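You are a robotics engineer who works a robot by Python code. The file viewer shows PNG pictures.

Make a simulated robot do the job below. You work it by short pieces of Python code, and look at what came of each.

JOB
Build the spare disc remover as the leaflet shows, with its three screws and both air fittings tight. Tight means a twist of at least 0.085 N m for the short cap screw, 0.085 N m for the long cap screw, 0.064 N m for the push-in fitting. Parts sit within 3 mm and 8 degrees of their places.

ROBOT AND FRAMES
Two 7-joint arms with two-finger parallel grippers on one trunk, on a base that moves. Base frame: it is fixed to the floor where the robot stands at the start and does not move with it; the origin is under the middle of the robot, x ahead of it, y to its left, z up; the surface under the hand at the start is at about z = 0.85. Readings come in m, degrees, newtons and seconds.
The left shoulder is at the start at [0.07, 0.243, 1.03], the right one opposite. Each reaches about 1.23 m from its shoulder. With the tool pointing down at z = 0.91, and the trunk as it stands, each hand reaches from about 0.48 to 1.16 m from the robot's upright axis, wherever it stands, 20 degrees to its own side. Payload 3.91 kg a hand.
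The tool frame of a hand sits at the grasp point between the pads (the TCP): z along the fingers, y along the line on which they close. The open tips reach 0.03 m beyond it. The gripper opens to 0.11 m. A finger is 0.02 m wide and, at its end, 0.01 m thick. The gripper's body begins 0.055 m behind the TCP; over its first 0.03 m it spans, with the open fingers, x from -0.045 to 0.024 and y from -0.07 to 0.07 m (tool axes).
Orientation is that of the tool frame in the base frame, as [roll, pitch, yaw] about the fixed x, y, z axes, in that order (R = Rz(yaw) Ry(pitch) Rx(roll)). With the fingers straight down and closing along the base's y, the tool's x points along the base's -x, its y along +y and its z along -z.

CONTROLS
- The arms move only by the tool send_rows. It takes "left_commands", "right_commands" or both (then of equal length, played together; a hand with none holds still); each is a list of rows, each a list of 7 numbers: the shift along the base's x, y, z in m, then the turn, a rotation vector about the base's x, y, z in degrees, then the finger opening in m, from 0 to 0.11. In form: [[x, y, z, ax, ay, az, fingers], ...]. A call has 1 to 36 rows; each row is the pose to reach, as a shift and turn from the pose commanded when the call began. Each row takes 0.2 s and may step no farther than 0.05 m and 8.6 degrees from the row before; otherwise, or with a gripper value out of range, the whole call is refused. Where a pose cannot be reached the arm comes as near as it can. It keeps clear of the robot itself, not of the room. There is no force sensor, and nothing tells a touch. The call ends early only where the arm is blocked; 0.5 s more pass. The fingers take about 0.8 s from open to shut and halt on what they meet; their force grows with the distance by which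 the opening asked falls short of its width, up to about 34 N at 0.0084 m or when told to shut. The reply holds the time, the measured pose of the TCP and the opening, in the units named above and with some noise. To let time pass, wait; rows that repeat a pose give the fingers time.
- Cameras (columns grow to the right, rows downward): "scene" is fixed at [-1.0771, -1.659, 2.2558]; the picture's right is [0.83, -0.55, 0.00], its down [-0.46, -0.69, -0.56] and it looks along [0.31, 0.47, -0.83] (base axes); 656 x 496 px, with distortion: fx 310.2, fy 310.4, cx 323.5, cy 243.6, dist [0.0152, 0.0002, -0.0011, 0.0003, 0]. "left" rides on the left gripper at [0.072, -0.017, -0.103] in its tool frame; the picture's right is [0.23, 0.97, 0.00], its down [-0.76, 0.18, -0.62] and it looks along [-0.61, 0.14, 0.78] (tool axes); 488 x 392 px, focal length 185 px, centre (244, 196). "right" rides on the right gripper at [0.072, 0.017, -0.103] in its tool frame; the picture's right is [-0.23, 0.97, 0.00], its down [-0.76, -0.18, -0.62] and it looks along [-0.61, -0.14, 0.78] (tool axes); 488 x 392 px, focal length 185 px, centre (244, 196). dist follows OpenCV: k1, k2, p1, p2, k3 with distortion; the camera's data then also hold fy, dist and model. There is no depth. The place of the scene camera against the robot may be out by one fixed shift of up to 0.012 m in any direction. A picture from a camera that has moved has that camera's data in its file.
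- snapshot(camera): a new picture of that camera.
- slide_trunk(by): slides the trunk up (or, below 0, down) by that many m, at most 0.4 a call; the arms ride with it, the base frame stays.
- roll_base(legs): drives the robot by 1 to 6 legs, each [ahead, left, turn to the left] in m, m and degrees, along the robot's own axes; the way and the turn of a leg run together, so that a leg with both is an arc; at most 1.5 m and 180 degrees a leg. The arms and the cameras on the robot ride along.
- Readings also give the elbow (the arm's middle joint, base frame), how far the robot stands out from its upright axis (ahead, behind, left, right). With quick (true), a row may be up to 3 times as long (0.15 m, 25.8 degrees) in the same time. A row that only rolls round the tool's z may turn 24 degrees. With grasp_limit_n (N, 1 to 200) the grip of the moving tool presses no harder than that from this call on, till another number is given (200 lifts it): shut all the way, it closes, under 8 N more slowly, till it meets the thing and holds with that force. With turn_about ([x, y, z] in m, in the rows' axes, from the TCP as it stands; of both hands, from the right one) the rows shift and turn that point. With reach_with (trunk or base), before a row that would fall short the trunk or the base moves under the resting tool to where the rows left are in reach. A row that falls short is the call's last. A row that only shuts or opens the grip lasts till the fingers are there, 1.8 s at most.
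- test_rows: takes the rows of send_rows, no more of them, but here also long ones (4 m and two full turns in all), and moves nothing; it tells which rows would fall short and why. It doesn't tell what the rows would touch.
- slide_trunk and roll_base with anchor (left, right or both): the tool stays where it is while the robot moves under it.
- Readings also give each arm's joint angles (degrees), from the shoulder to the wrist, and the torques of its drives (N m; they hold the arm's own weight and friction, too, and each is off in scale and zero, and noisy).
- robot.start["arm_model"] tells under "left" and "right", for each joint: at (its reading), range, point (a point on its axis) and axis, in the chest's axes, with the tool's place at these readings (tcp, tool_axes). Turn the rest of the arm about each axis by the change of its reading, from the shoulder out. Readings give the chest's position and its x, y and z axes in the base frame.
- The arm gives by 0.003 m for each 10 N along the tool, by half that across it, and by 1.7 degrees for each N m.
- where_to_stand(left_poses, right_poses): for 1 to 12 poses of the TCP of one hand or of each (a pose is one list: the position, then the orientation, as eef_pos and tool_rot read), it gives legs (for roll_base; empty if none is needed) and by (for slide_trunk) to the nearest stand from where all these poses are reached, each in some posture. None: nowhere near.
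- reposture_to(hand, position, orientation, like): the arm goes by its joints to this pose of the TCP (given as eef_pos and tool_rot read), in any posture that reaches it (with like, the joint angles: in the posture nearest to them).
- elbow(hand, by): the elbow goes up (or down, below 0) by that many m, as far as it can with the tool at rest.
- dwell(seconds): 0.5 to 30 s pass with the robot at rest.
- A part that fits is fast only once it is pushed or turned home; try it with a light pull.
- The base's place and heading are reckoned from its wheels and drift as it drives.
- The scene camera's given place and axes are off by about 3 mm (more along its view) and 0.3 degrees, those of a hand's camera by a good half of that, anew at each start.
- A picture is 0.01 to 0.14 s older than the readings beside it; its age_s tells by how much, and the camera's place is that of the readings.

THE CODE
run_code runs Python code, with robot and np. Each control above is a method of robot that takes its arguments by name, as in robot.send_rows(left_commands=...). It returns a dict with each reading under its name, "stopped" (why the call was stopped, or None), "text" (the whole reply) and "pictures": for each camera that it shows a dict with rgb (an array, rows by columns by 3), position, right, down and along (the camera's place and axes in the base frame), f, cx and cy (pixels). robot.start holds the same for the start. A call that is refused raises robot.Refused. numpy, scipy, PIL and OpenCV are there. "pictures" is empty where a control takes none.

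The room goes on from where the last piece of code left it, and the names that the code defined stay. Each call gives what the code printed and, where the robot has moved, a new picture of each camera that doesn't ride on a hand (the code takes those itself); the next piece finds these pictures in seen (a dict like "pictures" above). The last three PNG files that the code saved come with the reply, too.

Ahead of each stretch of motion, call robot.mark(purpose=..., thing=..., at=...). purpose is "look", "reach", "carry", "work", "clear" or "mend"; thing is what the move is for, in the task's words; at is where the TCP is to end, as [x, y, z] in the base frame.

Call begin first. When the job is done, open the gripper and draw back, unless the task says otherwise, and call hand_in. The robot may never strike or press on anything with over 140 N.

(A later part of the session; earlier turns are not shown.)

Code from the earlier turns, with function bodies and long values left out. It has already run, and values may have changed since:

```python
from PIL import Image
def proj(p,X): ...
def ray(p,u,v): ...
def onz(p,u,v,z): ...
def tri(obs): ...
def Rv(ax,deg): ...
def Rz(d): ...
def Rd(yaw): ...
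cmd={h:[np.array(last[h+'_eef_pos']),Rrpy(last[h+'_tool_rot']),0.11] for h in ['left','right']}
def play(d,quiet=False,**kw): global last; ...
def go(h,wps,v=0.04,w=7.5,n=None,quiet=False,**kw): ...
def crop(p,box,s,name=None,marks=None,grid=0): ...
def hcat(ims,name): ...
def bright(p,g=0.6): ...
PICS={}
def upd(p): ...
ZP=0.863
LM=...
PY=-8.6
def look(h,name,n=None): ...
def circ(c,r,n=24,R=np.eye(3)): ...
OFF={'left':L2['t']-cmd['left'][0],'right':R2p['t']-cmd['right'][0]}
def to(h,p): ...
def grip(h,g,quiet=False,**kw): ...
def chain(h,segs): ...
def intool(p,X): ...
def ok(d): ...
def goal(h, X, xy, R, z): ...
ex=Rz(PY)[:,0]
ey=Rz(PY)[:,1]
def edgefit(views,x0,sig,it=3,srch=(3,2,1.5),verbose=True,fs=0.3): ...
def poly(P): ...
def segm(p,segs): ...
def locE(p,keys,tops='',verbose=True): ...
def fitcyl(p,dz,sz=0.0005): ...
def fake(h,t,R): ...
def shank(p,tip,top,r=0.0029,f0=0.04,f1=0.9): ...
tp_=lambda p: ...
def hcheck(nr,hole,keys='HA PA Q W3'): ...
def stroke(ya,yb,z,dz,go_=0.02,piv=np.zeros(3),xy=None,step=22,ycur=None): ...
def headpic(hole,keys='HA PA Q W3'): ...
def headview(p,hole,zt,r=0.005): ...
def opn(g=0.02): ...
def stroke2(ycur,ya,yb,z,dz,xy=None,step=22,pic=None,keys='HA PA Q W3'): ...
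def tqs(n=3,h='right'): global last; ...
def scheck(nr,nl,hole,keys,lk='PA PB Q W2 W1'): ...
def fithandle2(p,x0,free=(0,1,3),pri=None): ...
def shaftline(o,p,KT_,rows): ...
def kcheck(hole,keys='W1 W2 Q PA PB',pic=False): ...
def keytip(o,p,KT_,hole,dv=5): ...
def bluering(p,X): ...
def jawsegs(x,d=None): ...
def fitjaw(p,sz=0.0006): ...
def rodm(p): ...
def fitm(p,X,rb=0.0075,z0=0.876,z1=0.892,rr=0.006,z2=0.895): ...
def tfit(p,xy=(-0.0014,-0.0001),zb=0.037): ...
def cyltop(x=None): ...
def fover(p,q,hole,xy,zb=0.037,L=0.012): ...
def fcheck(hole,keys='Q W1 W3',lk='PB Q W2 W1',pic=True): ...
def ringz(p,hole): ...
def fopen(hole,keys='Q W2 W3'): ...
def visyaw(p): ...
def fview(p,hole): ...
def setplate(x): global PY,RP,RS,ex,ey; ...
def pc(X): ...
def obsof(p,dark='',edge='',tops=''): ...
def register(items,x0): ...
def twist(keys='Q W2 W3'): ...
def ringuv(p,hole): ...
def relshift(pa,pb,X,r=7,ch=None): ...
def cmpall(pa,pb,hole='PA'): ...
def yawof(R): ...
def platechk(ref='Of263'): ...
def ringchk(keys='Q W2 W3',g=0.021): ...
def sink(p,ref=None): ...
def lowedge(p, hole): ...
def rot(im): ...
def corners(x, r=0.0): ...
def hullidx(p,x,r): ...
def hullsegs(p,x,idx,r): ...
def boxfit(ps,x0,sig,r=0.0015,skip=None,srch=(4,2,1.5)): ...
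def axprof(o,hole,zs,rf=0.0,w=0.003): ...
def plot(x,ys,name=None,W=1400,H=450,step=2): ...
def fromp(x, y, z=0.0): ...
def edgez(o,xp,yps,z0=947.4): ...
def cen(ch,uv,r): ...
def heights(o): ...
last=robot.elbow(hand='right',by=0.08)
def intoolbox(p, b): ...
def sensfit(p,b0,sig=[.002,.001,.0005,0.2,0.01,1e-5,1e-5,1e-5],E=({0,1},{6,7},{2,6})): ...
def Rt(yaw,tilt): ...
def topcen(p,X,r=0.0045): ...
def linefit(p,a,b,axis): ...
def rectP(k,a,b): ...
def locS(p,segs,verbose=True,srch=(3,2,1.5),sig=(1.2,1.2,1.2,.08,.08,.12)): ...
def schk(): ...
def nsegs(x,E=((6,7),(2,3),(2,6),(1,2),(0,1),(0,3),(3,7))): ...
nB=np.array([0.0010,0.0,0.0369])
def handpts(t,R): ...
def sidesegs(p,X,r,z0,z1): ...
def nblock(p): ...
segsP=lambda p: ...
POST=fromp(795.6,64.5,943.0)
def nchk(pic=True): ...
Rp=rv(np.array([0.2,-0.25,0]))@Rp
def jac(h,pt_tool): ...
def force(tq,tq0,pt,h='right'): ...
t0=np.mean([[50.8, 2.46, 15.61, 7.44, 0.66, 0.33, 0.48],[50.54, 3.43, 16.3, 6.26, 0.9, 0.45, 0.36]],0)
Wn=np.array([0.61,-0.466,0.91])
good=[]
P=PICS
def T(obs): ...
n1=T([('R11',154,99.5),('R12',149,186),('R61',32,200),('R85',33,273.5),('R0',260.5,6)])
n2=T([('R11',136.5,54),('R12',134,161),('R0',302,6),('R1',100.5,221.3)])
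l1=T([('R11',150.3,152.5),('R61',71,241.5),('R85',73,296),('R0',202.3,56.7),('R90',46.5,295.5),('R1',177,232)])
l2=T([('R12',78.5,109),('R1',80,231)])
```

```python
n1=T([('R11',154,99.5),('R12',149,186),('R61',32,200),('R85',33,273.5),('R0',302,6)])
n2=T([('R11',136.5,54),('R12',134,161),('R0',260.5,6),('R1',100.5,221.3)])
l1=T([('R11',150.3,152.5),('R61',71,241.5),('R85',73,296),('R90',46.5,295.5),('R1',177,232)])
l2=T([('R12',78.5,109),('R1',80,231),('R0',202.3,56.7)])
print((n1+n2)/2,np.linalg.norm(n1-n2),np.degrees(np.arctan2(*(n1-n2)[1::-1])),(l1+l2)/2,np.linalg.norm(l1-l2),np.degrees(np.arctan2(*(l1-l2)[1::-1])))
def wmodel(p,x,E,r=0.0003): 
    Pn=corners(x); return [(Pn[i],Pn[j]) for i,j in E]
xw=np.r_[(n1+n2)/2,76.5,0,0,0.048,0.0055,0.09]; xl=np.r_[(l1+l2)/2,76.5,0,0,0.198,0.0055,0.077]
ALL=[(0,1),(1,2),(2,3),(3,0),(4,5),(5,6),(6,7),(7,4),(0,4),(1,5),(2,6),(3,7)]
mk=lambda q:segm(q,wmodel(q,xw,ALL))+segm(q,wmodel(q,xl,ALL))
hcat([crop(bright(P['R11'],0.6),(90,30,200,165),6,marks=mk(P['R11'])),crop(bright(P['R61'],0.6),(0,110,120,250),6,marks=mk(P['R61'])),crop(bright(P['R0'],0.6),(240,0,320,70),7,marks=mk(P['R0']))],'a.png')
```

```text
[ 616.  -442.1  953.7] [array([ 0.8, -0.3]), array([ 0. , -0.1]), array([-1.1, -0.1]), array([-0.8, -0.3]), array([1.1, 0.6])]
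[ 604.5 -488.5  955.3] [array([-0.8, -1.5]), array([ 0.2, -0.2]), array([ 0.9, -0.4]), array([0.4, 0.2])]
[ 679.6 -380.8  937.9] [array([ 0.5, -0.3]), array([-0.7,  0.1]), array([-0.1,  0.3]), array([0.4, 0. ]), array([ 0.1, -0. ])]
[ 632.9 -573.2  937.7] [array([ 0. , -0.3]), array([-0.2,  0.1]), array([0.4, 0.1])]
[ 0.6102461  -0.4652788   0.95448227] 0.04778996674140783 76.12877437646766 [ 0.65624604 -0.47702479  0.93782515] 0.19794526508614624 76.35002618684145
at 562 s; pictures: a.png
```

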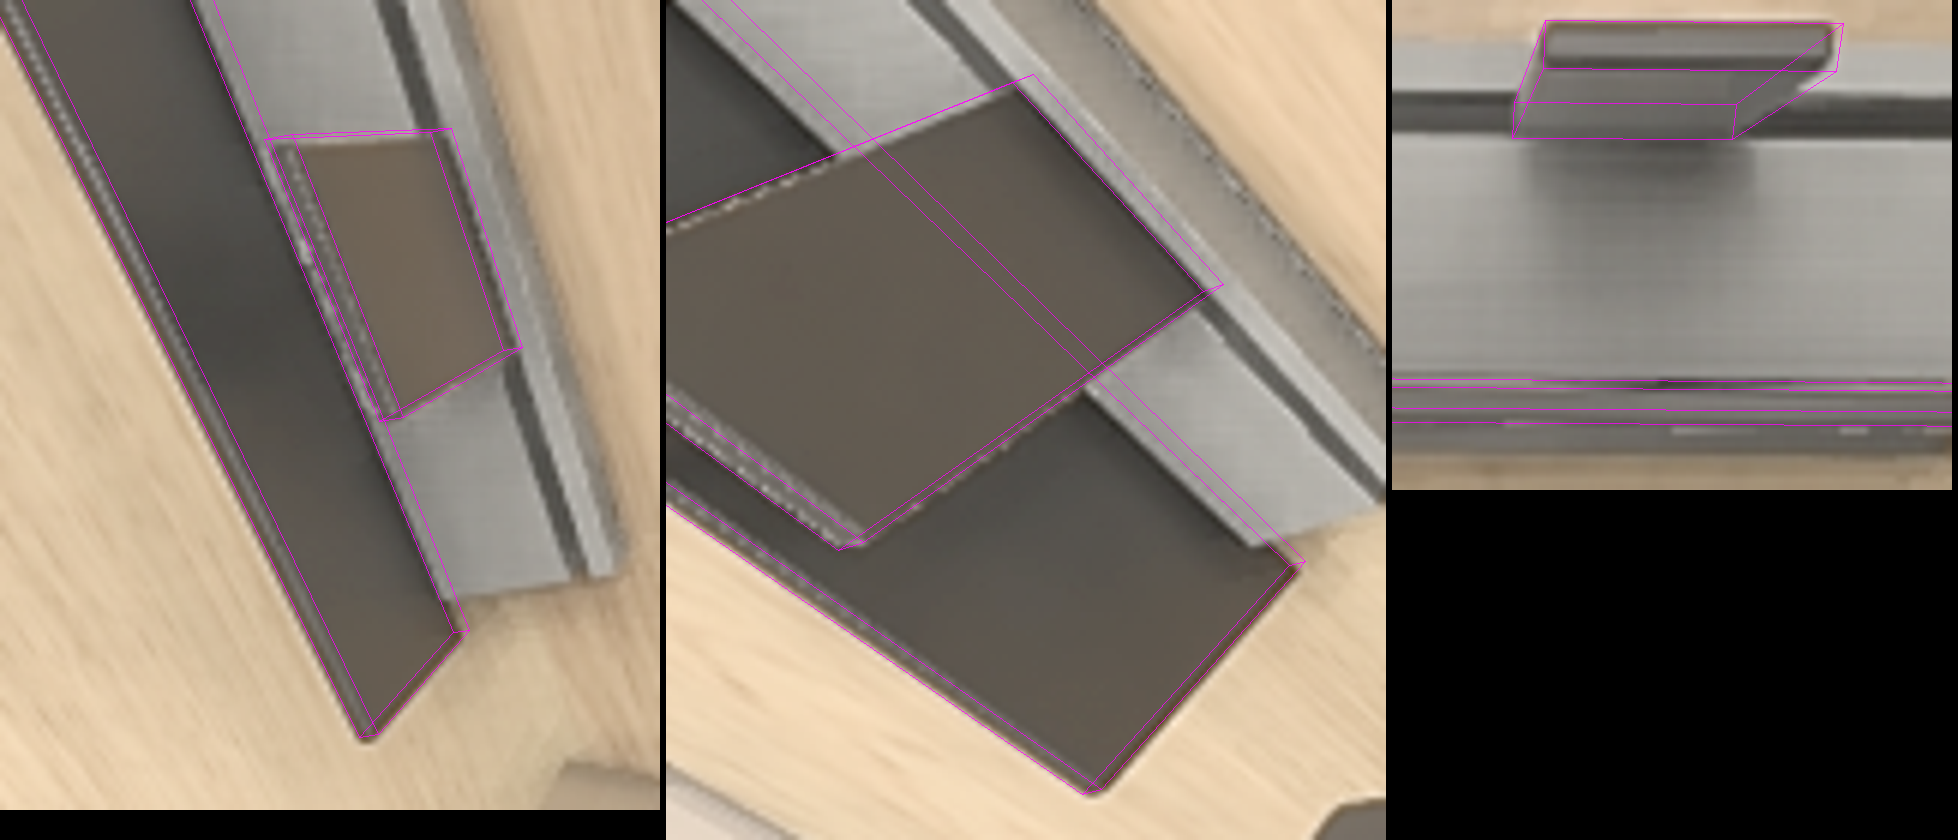

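```python
h='right'; c=cmd[h][0].copy()
play({h:[(c+[0,0,-0.002],Rp,0.0)]}); print(force(last['right_joint torques'],t0,nB))
c[2]=0.9688; robot.mark(purpose='clear',thing='brass nozzle block',at=[float(c[0]),float(c[1]),1.0])
play({h:[(c+[0,0,-0.003],Rp,0.0),(c,Rp,0.0),(c,Rp,0.026)]},quiet=True)
p=look('right','R103'); crop(bright(p,0.7),(215,125,275,200),10,'b.png')
OFF['right']=np.array([0,0,0.0003]); WY=76.3
hov=goal(h,xw,(-0.0014,-0.0001),Rd(WY),0.992)
ps=chain(h,[([(c+[0,-0.002,0.028],Rp,0.026),([0.783,-0.12,1.022],Rt(80,12),0.024),([0.70,-0.33,1.025],Rt(78,4),0.022),(hov+[0.012,0.02,0.022],Rd(WY),0.02),(hov,Rd(WY),0.02)],dict(v=0.036,w=7))])
print(len(ps)); ok({h:ps})
robot.mark(purpose='reach',thing='narrow black wall',at=[float(xw[0]),float(xw[1]),0.95])
play({h:ps}); print(last['right_elbow'])
p=look('right','R104')
hcat([Image.fromarray(p['rgb']).resize((976,784),Image.BICUBIC),crop(bright(p,0.6),(205,70,285,200),8,marks=mk(p))],'a.png')
```

```text
right pos [ 0.7939 -0.0645  0.9689] err mm [0.3 0.6 7.5] rot err [ 0.1 -0.1 -0.3] open 0.0198 q [67.6, 35.7, -84.8, 95.4, 76.4, -69.0, -22.1] t 562.3
[-0.8 -0.9 23.4]
15
right pos [ 0.6104 -0.4664  0.9908] err mm [ 0.6  0.2 -0.9] rot err [-0.1 -0.3  0. ] open 0.0197 q [66.1, 76.1, -87.3, 116.2, 75.0, -73.9, -34.3] t 567.8
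[0.2205, -0.7589, 1.329]
at 568 s; pictures: scene, b.png, a.png
```

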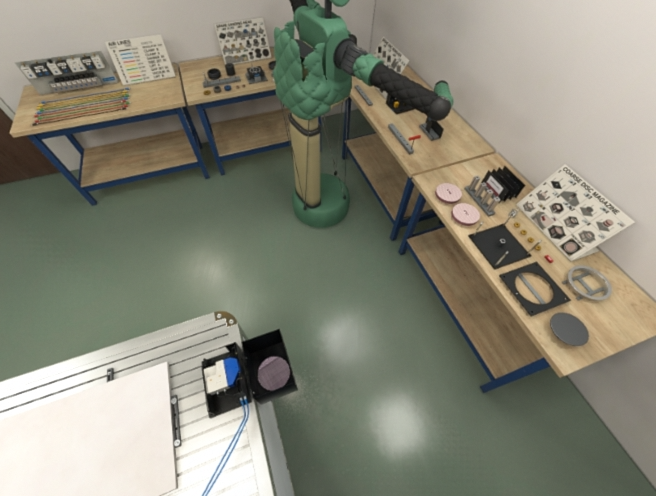

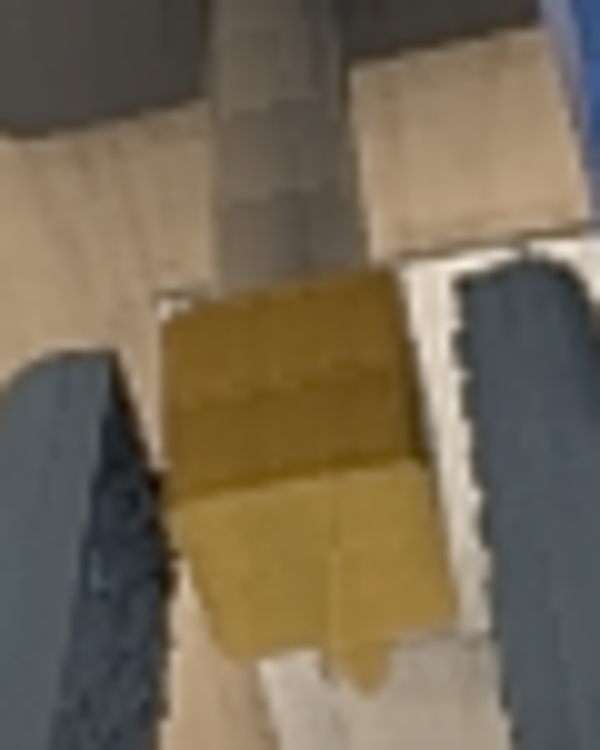

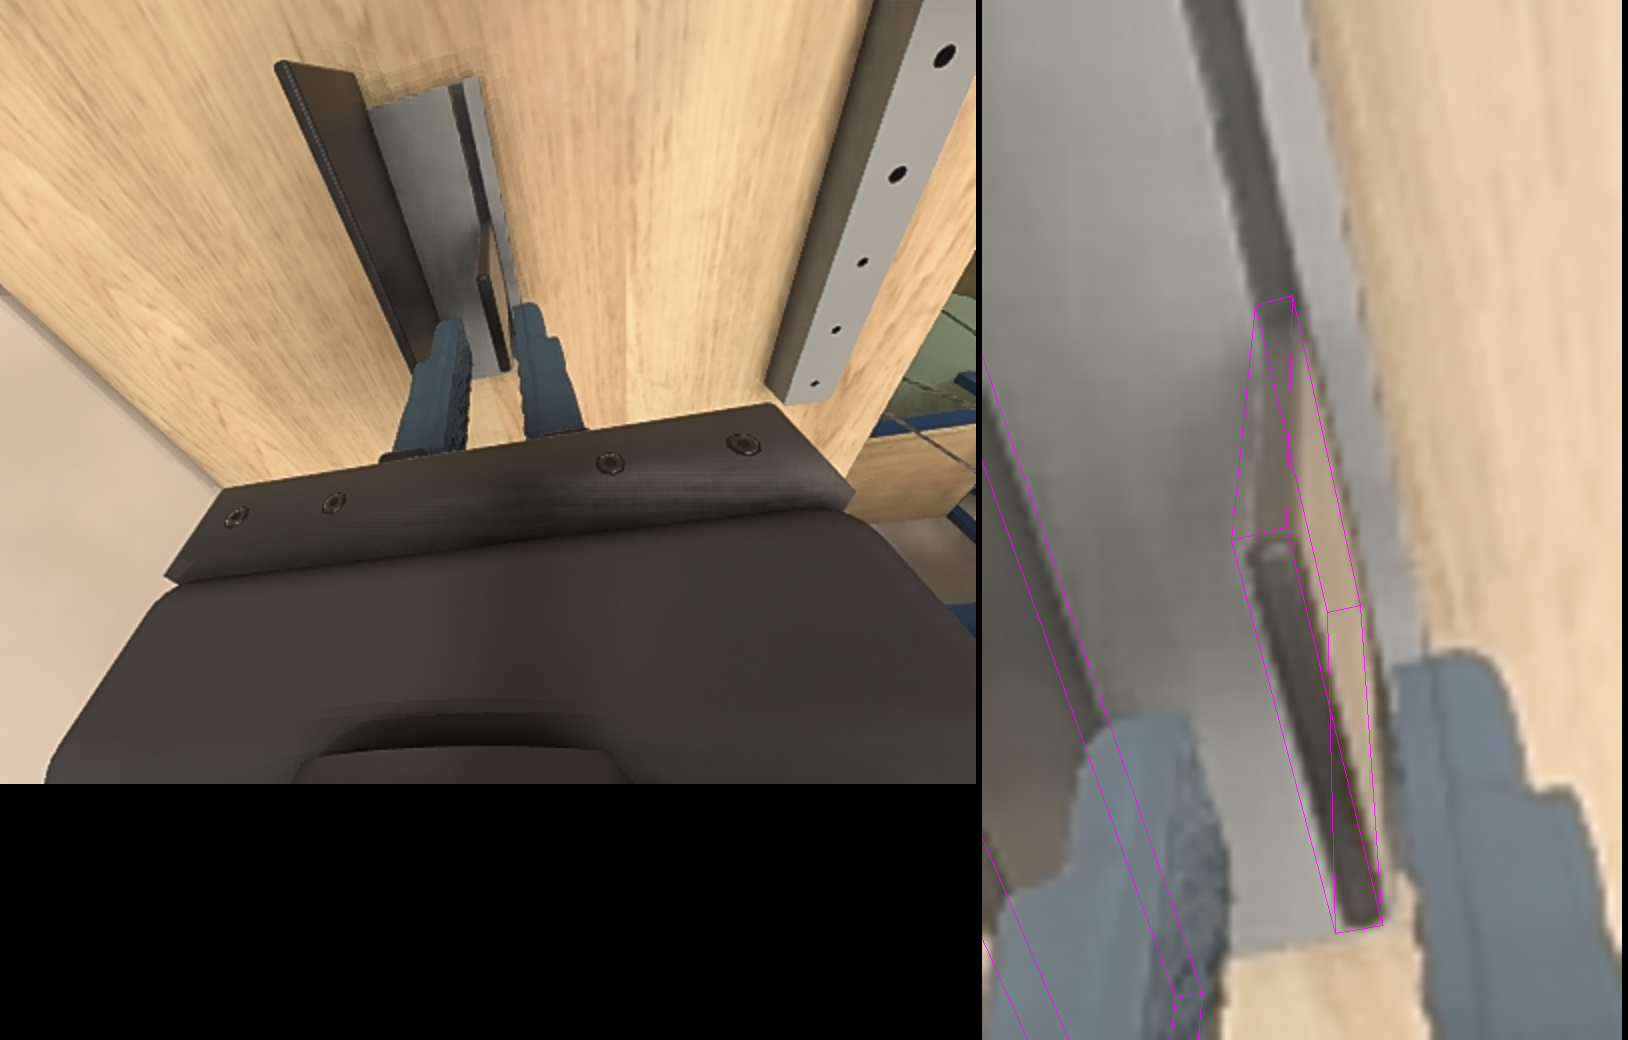

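```python
TOP=[(0,1),(1,2),(2,3),(3,0)]
x1=edgefit([(p,lambda x:wmodel(p,x,TOP))],xw+np.r_[-0.0007,0,0,0,0,0,-0.001,-0.0005,0],[.002,.002,1e-5,2,0.01,0.01,.002,.001,1e-5],srch=(2,1.5,1.2)); print(np.round(x1,4),intool(p,x1[:3])*1000,yawof(p['R']))
# joint fit with earlier views
V=[(P['R104'],lambda x:wmodel(0,x,TOP))]
for k in ['R11','R12','R61','R85','R0']:
    q=P[k]; idx=[e for e in hullidx(q,xw,0.0005) if not(e[0]>3 and e[1]>3)]; V.append((q,lambda x,q=q,idx=idx:hullsegs(q,x,idx,0.0005)))
x2=edgefit(V,x1,[.002,.002,.002,2,1,1,.002,.001,1e-5],srch=(2,1.5,1.5)); print(np.round(x2,4))
V=[]
for k in ['R104','R11','R12','R61','R85','R90']:
    q=P[k]; idx=[e for e in hullidx(q,xl,0.0005) if not(e[0]>3 and e[1]>3)]; V.append((q,lambda x,q=q,idx=idx:hullsegs(q,x,idx,0.0005)))
xl2=edgefit(V,xl,[.002,.002,.002,2,1,1,.002,.001,1e-5],srch=(2,1.5,1.5)); print(np.round(xl2,4))
hcat([crop(bright(p,0.6),(225,100,270,195),11,marks=segm(p,wmodel(p,x1,ALL))),crop(bright(p,0.6),(125,20,225,190),6,marks=segm(p,wmodel(p,xl2,ALL)))],'a.png')
```

```text
edgefit n [72] med res 0.08
[ 6.09400e-01 -4.64700e-01  9.54500e-01  7.65454e+01 -0.00000e+00
  0.00000e+00  4.67000e-02  5.50000e-03  9.00000e-02] [-1.58859345  1.28244443 36.22339005] 76.38414533546111
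edgefit n [74, 63, 58, 107, 124, 22] med res 0.33
[ 6.09300e-01 -4.65000e-01  9.55400e-01  7.67971e+01 -2.78310e+00
 -6.23700e-01  4.77000e-02  5.40000e-03  9.00000e-02]
edgefit n [180, 140, 124, 74, 78, 70] med res 0.21
[ 6.57000e-01 -4.76600e-01  9.38000e-01  7.66591e+01  6.02800e-01
 -2.87600e-01  1.98300e-01  3.60000e-03  7.70000e-02]
at 568 s; pictures: a.png
```

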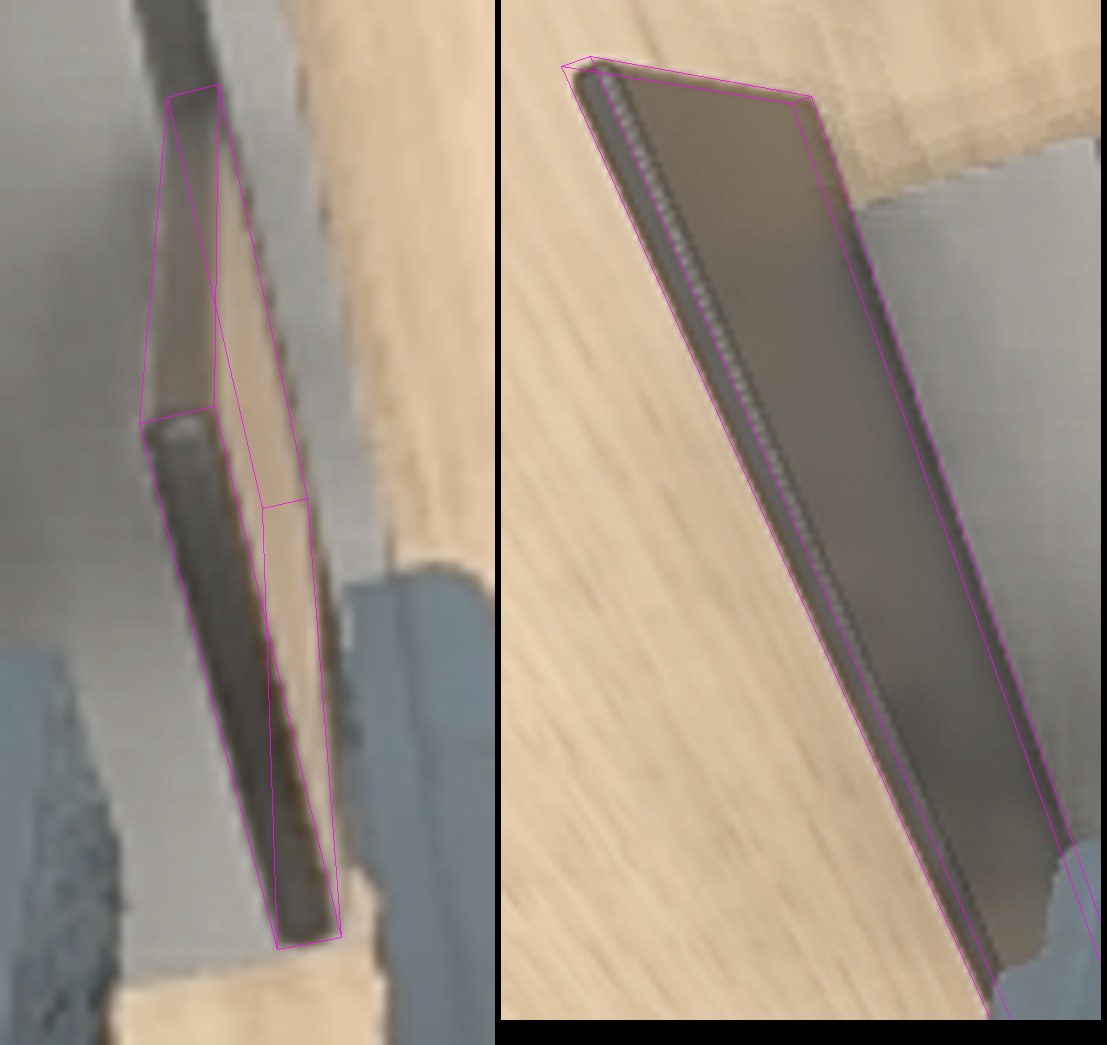

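```python
WY=76.5; c=cmd[h][0]+p['R']@np.array([-0.0002,0.0013,0]); c[2]=0.955
go(h,[(c+[0,0,0.022],Rd(WY),0.018),(c,Rd(WY),0.015)],v=0.012); grip(h,0.0)
p=look('right','R105'); print(last['right_joint torques'])
x1b=x1.copy()
hcat([Image.fromarray(p['rgb']).resize((976,784),Image.BICUBIC),crop(bright(p,0.6),(220,105,275,225),9,marks=segm(p,wmodel(p,x1,ALL)))],'a.png'); print(intool(p,x1[:3])*1000)
```

```text
right pos [ 0.6081 -0.4675  0.9564] err mm [-0.5 -1.4  1.4] rot err [ 0.1 -0.  -0.2] open 0.0157 q [64.5, 74.9, -89.4, 114.3, 73.1, -70.7, -34.0] t 569.2
right pos [ 0.6081 -0.467   0.9566] err mm [-0.5 -0.9  1.6] rot err [-0.  -0.1 -0.2] open 0.0055 q [64.4, 74.9, -89.4, 114.4, 73.0, -70.7, -33.9] t 570.0
[24.96, 15.03, 11.6, 6.35, 0.72, 0.02, 0.56]
[-2.64125099 -0.10038535  1.75523547]
at 570 s; pictures: scene, a.png
```

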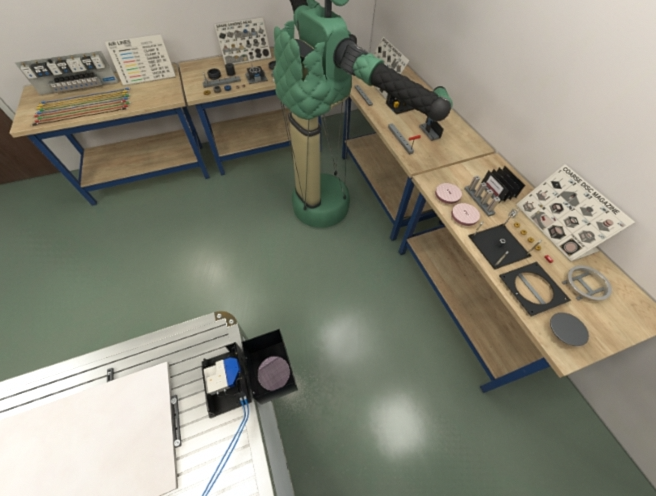

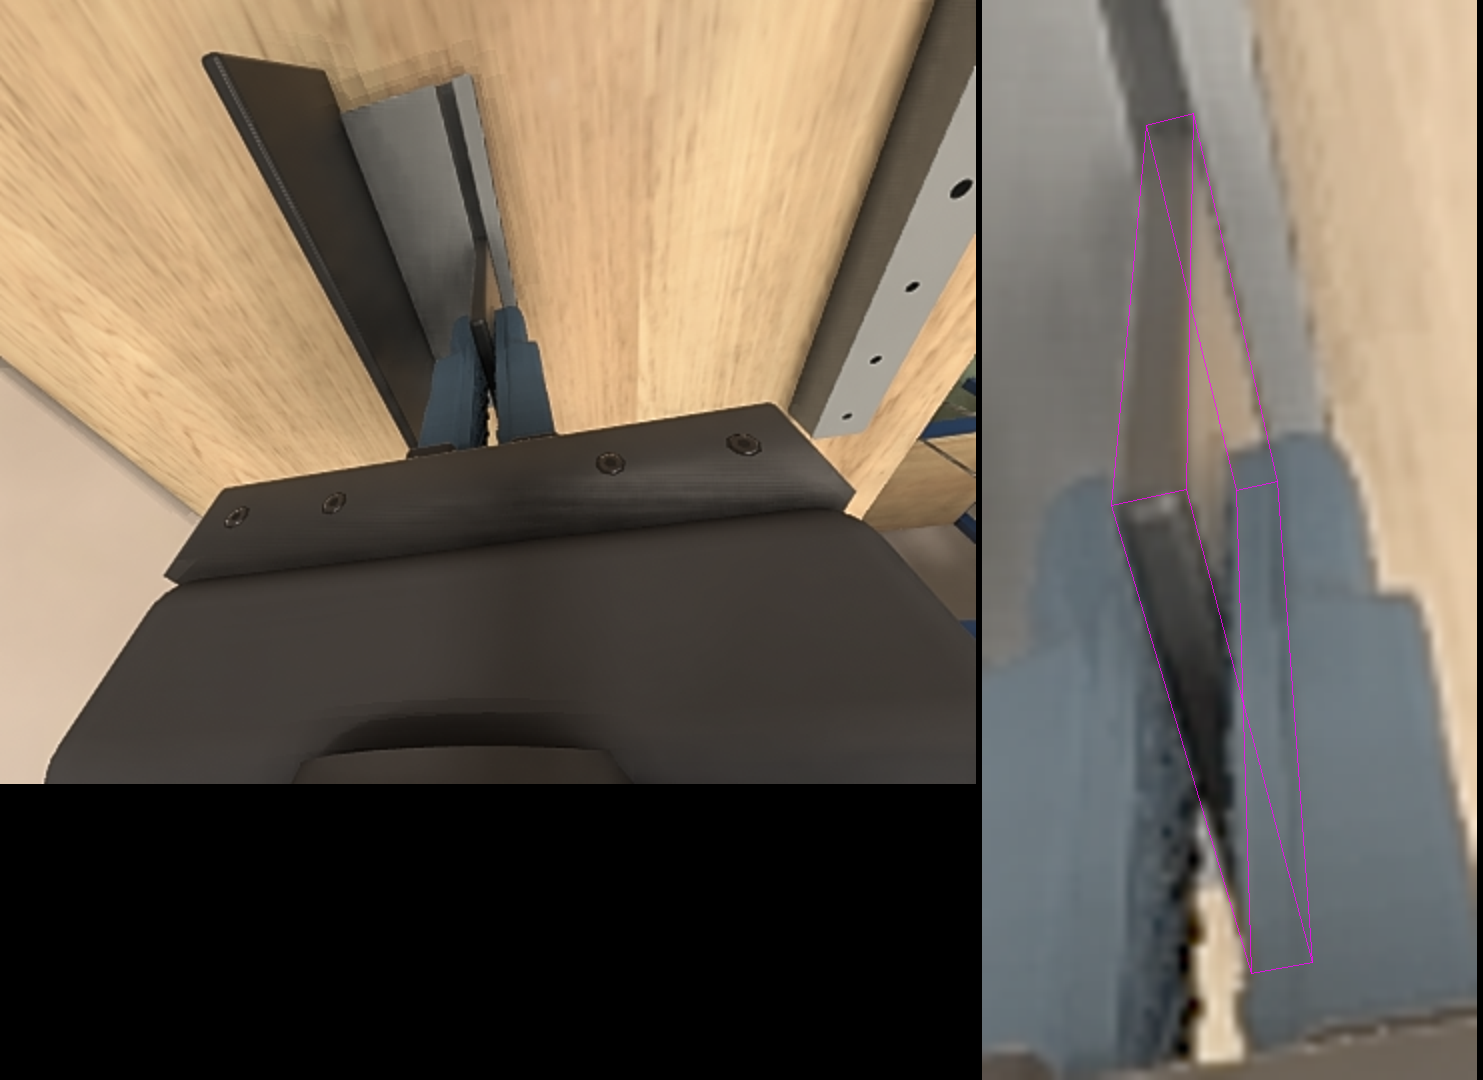

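```python
h='right'; c=cmd[h][0].copy(); wT=np.array([-0.0028,-0.0001])
hovW=goal(h,LM['W3'],wT,Rd(PY+90),0.9565+0.018)
robot.mark(purpose='carry',thing='narrow black wall',at=[float(v) for v in hovW])
ps=chain(h,[([(c+[0,0,0.026],Rd(WY),0.0)],dict(v=0.011,ease=False)),([(c+[0.004,0.018,0.048],Rd(WY)),([0.645,-0.345,1.01],Rd(77)),([0.70,-0.29,1.005],Rd(78.5)),([0.785,-0.245,1.0],Rd(80))],dict(v=0.035,w=8))])
ok({h:ps}); play({h:ps})
p=look('right','R106')
hcat([Image.fromarray(p['rgb']).resize((976,784),Image.BICUBIC),crop(bright(p,0.7),(228,108,264,168),17,grid=5)],'a.png')
```

```text
right pos [ 0.7844 -0.2453  1.    ] err mm [-0.6 -0.3  0. ] rot err [-0.   0.3 -0.2] open 0.0055 q [72.3, 47.3, -87.1, 99.0, 76.3, -81.7, -27.4] t 573.8
at 574 s; pictures: scene, a.png
```

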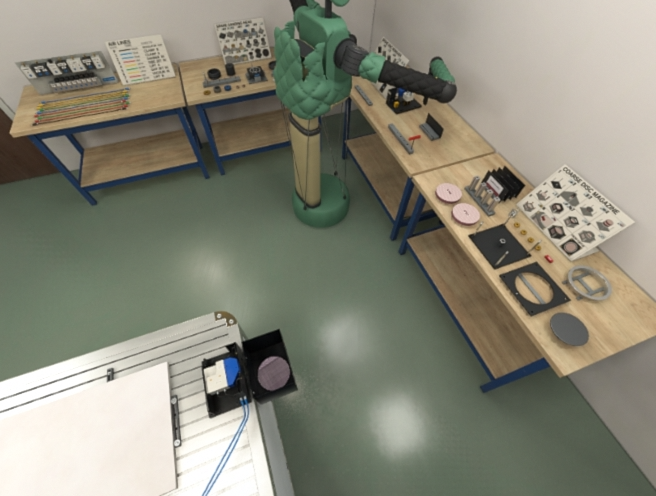

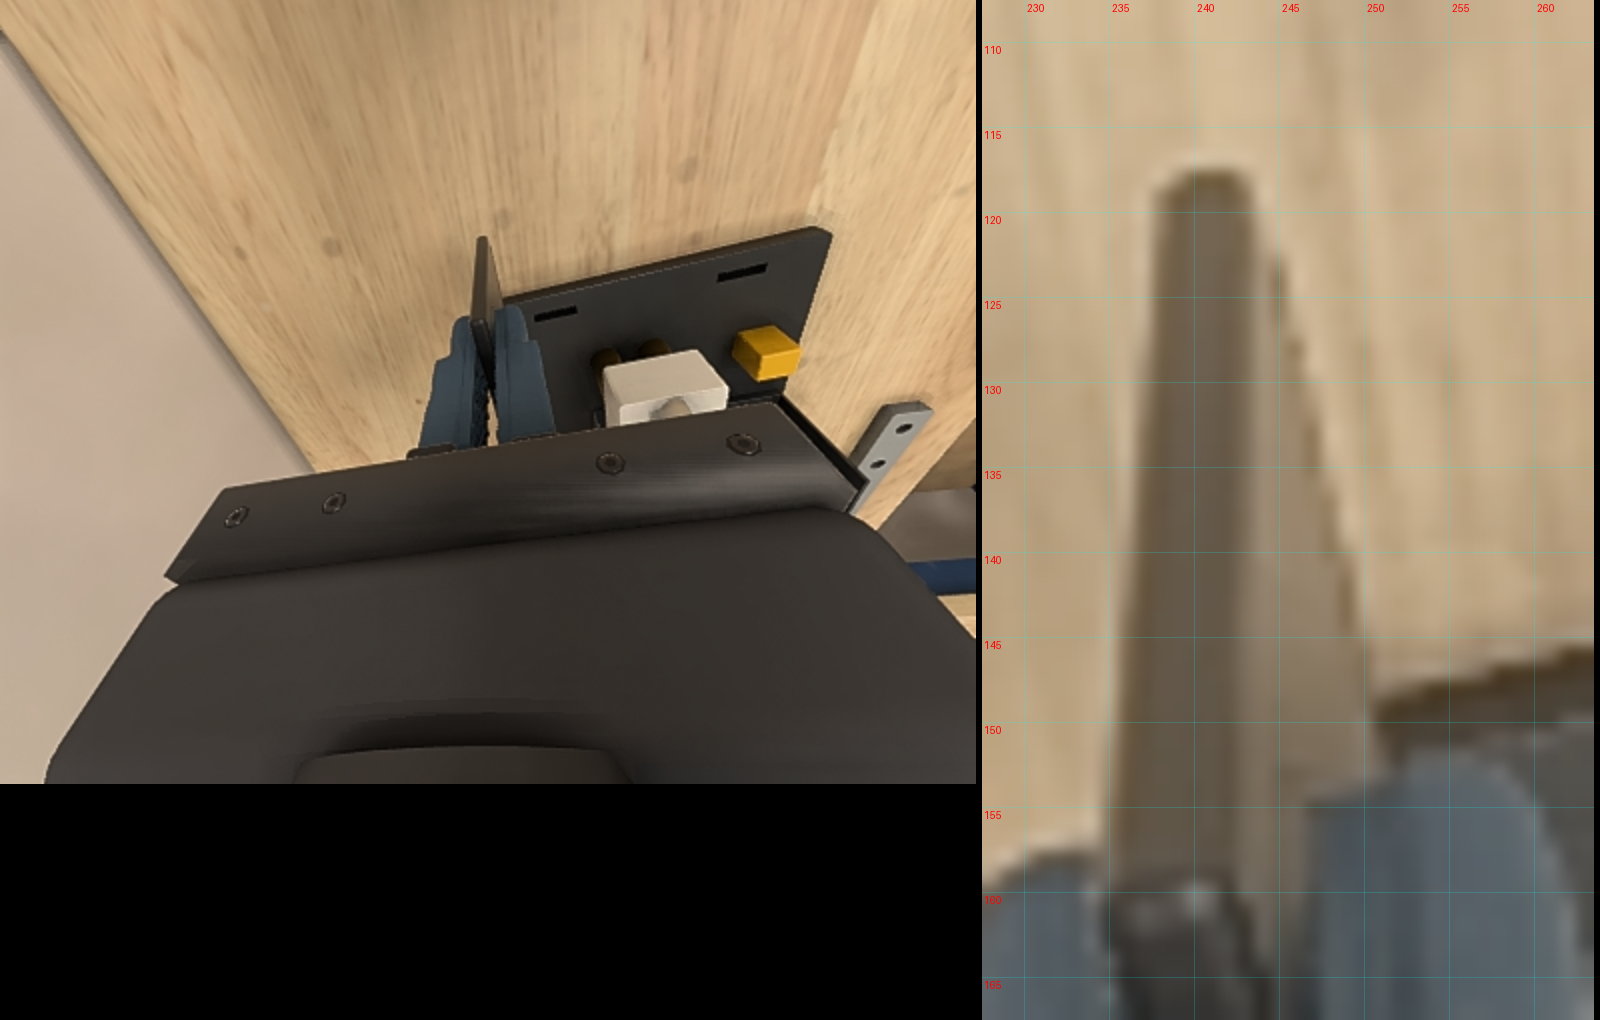

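```python
def wallT(p,b):  # b: x0,y0,ztop, roll(dy per z, deg), pitch(dx per z, deg), L,T,H, yaw
    q=np.array([[-1,1],[-1,-1],[1,-1],[1,1]])*[b[5]/2,b[6]/2]
    Pn=np.r_[np.c_[q,np.zeros(4)],np.c_[q,np.ones(4)*b[7]]]@(Rz(b[8])@Rv([1,0,0],-b[3])@Rv([0,1,0],b[4])).T+b[:3]
    return p['t']+Pn@p['R'].T
def wsegs(p,b,E): Pn=wallT(p,b); return [(Pn[i],Pn[j]) for i,j in E]
bw0=np.array([-0.0028,0,0.0018,0,0,0.0467,0.0055,0.091,0])
Ew=[(2,6),(6,7),(2,3),(3,7)]
bw=edgefit([(p,lambda b:wsegs(p,b,Ew[:3]))],bw0,[.001,.0005,1e-5,0.5,0.01,1e-5,1e-5,.003,0.01],srch=(2,1.5,1.2)); print(np.round(bw,4))
def ontool(p,u,v,axis,val):
    d=p['R'].T@ray(p,u,v); o=intool(p,p['position']); return (o+d*(val-o[axis])/d[axis])*1000
print('near bottom',ontool(p,240.7,117.4,0,0.0206),'near top',ontool(p,238.5,159.7,0,0.0206),'tab',ontool(p,245,122.3,0,0.012),ontool(p,245,122.3,1,0.00275))
crop(bright(p,0.7),(228,108,264,168),17,'a.png',marks=segm(p,wsegs(p,bw,ALL)))
locE(p,'W1 W2'); xs3,V=boxfit([p],[*LM['Q'][:2],ZP+0.035,PY,0,0,0.0254,0.0214,0.0335],[.002,.002,.002,3,0.01,0.01,1e-5,1e-5,1e-5]); print('sensor',pc(xs3[:3]),xs3[3]-PY)
print('cyl right face top edge',linefit(p,(705,-48,947),(755,-48,947),1),'bottom edge',linefit(p,(705,-48,910),(755,-48,910),1))
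print(pc(onz(p,349,175.5,0.9098)),pc(onz(p,303,184,0.9098)))
```

```text
edgefit n [35] med res 0.13
[-0.0029  0.0001  0.0018  0.0576  0.      0.0467  0.0055  0.0911  0.    ]
near bottom [20.6         0.19842672 93.65129763] near top [20.6         0.06985607  1.9522475 ] tab [ 12.           2.79194174 103.30668619] [ 11.80208221   2.75       103.9731304 ]
R106 d [-0.61  0.23 -0.27 -0.   -0.01  0.04] t [ 783.8 -245.3  999.9] {'W1': 0.07, 'W2': 0.06}
edgefit n [58] med res 0.15
sensor [642.9 -11.1 899.3] 0.8939214666897026
cyl right face top edge [0.86 2.19] bottom edge [0.79 0.62]
[701.4 -44.2 909.8] [757.2 -45.2 909.8]
at 574 s; pictures: a.png
```

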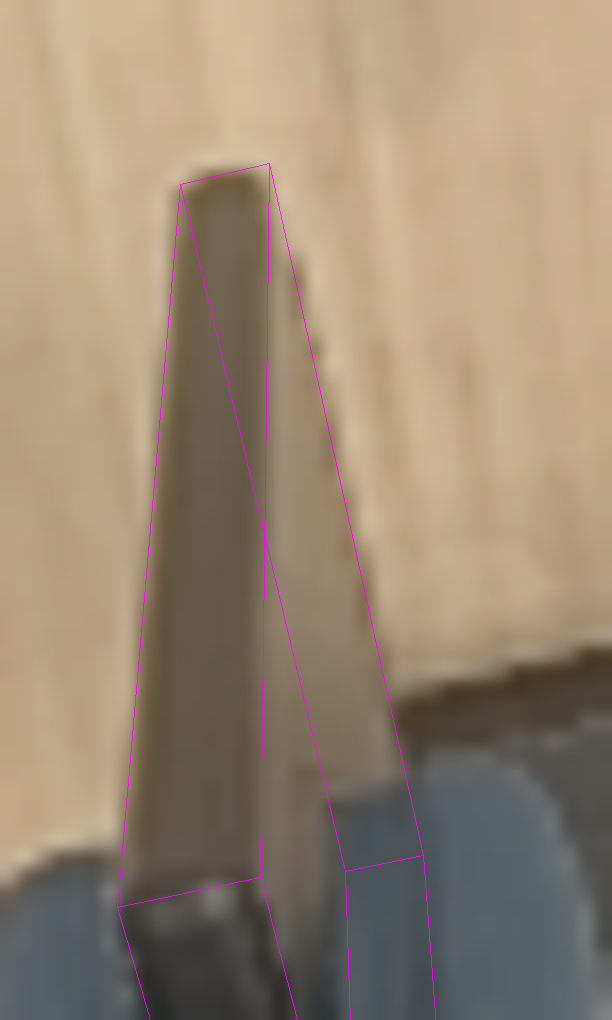

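```python
wTab=np.array([-0.00285,0.00015,0.1035]); OFF['right']=np.array([-0.0008,0.0,0.0]); RW=Rd(PY+90)
hov=to(h,np.r_[LM['W3'][:2],ZP+0.0045]-RW@wTab)
ps=chain(h,[([([hov[0]-0.006,hov[1]-0.05,0.995],RW),(hov+[-0.0005,-0.005,0.011],RW),(hov,RW)],dict(v=0.028))]); ok({h:ps}); play({h:ps})
p=look('right','R107')
hcat([Image.fromarray(p['rgb']).resize((1220,980),Image.BICUBIC),crop(bright(p,0.45),(222,100,266,168),14,marks=[proj(p,rectP('W3',.0031,.01525))])],'a.png')
```

```text
right pos [ 0.815  -0.0965  0.9716] err mm [0.1 0.1 0.3] rot err [-0.  -0.1  0. ] open 0.0055 q [71.6, 32.7, -88.3, 91.1, 73.8, -81.8, -21.6] t 575.9
at 576 s; pictures: scene, a.png
```

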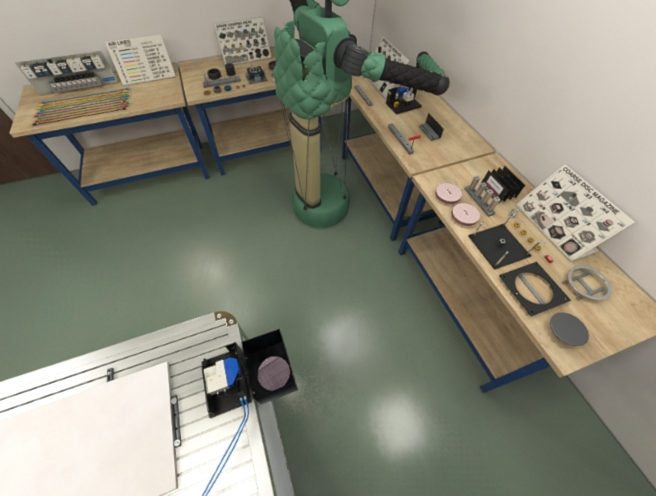

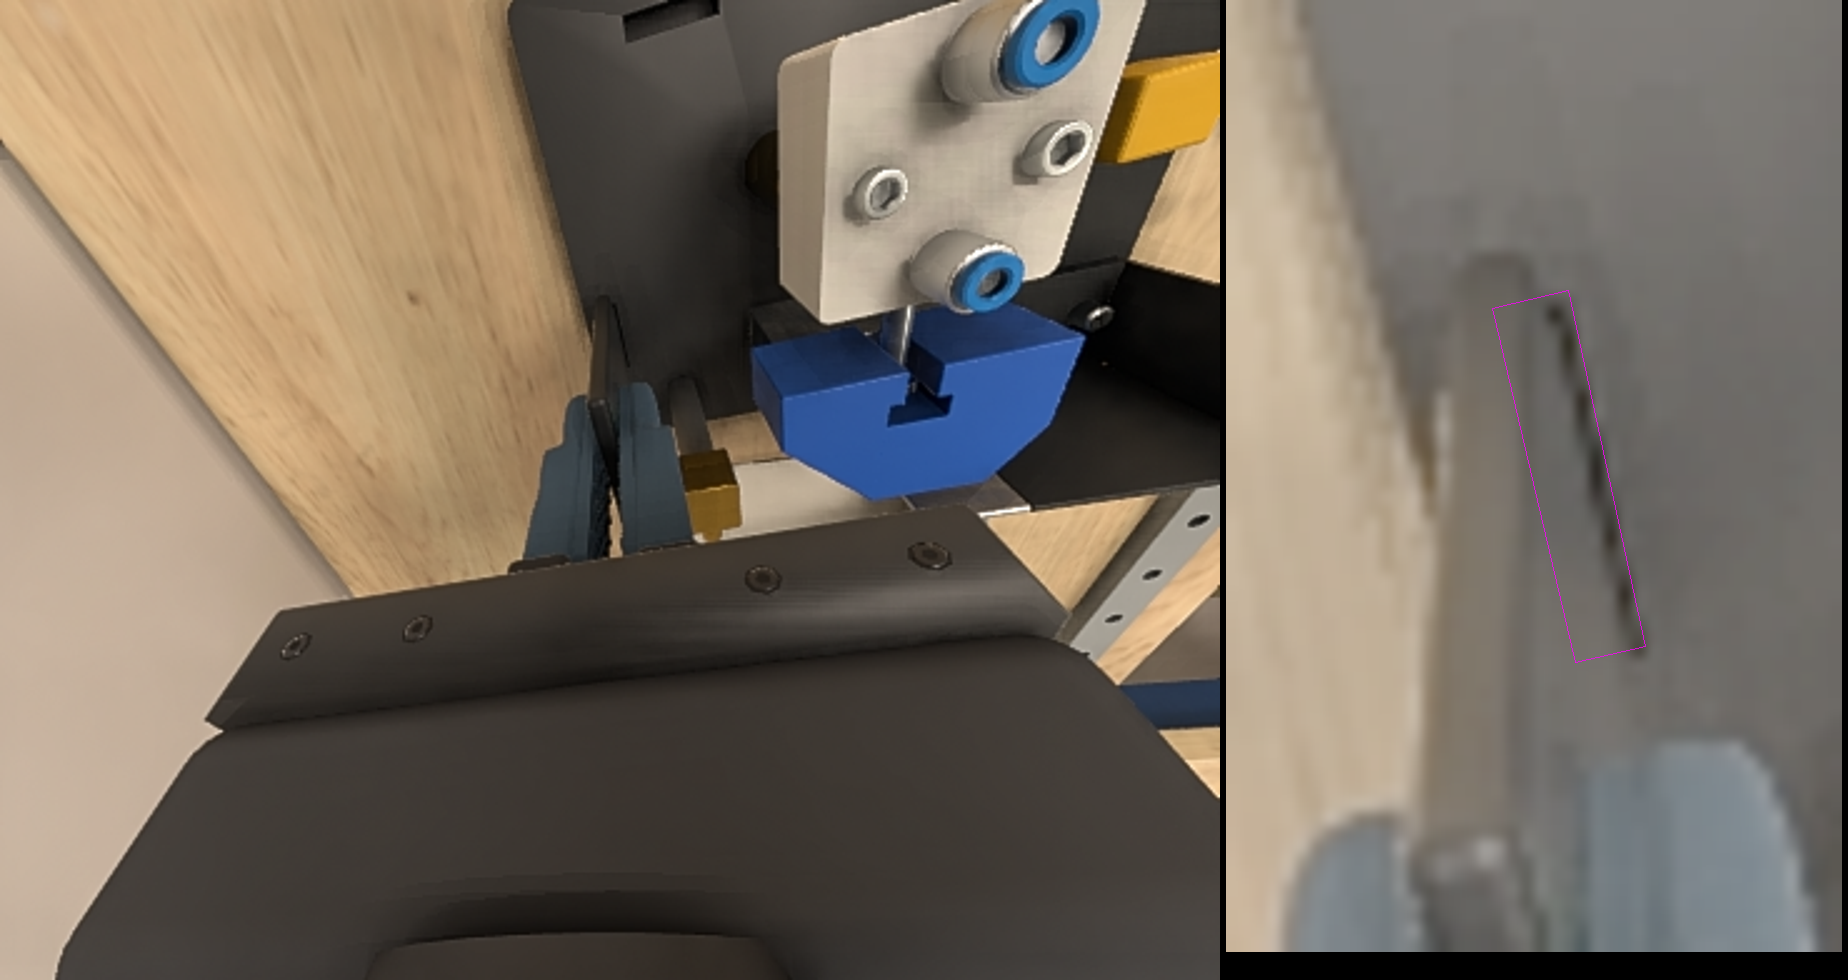

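```python
W1r=rectP('W1',.01525,.0031)
segsW=lambda p: [(W1r[3],W1r[0]),(W1r[0],W1r[1])]+poly([fromp(832.7,-70,863.3),fromp(832.7,10,863.3)])+poly([fromp(786,86.3,863.3),fromp(772,86.3,863.3)])+poly(circ(fromp(731.2,1.2,967.6),0.0062,24))+sidesegs(p,POST,0.0067,0.885,0.92)
def wchk(pic=True,p=None):
    p=p or look('right','R%d'%len(PICS)); locS(p,segsW(p),verbose=False); print('tab',pc(p['t']+p['R']@wTab),'slot',pc(LM['W3']),'off',np.round((p['t']-cmd['right'][0])*1000,1),'d',np.round(p['d'],2),'yaw %.2f'%yawof(p['R']),'tilt',np.round(np.degrees(p['R'][:2,2]),2),last['right_joint torques'])
    mk=segm(p,segsW(p))+[proj(p,rectP('W3',.0031,.01525))]
    if pic: hcat([crop(bright(p,0.6),(195,0,430,200),5,marks=mk),crop(bright(p,0.45),(222,100,266,168),14,marks=[proj(p,rectP('W3',.0031,.01525))]+segm(p,wsegs(p,bw,[(2,6),(6,7),(3,7),(7,4)])))],'a.png')
    return p
p=wchk(p=p); t0=np.array(last['right_joint torques'])
```

```text
tab [821.4  31.6 867.2] slot [821.3  32.8 862.7] off [-0.4 -1.3 -0.7] d [-0.21 -1.16 -0.54  0.05  0.36 -0.05] yaw 80.93 tilt [-0.3   0.05] [51.6, 1.88, 16.2, 7.2, 0.58, -0.11, 0.33]
at 576 s; pictures: a.png
```

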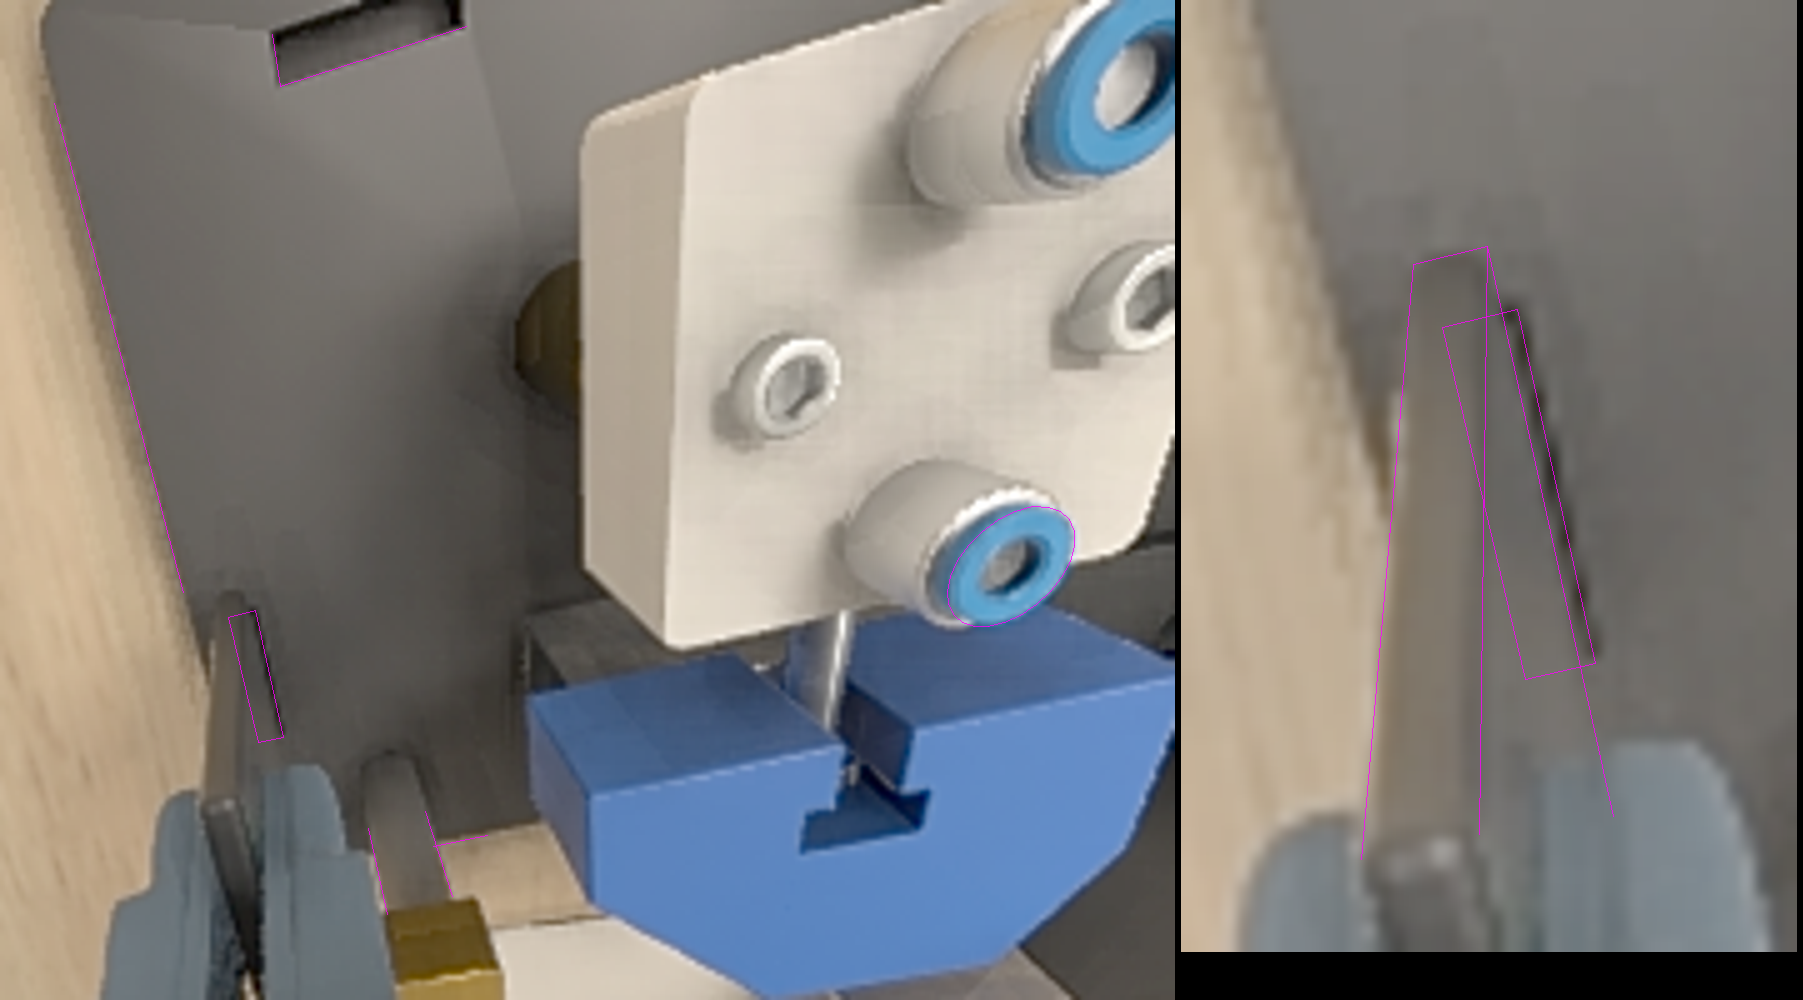

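```python
c=cmd[h][0]+ex*(-0.00035)+ey*0.0004
play({h:[(c+[0,0,-z],RW,0.0) for z in (0.001,0.0028,0.0045,0.006,0.0075)]}); p=wchk(); print(force(last['right_joint torques'],t0,wTab))
```

```text
right pos [ 0.8159 -0.0963  0.9636] err mm [ 1.2 -0.2 -0.2] rot err [ 0.1 -0.1  0. ] open 0.0055 q [71.1, 32.7, -88.3, 90.8, 73.4, -81.2, -21.7] t 577.7
tab [821.1  31.9 859.4] slot [821.3  32.8 862.7] off [-0.4 -1.7 -1. ] d [-1.27 -0.31 -0.31  0.06  0.45 -0.01] yaw 80.95 tilt [-0.27  0.2 ] [50.63, 2.48, 15.28, 5.1, 0.39, -0.36, 0.43]
[-0.6  1.1  1.8]
at 578 s; pictures: scene, a.png
```

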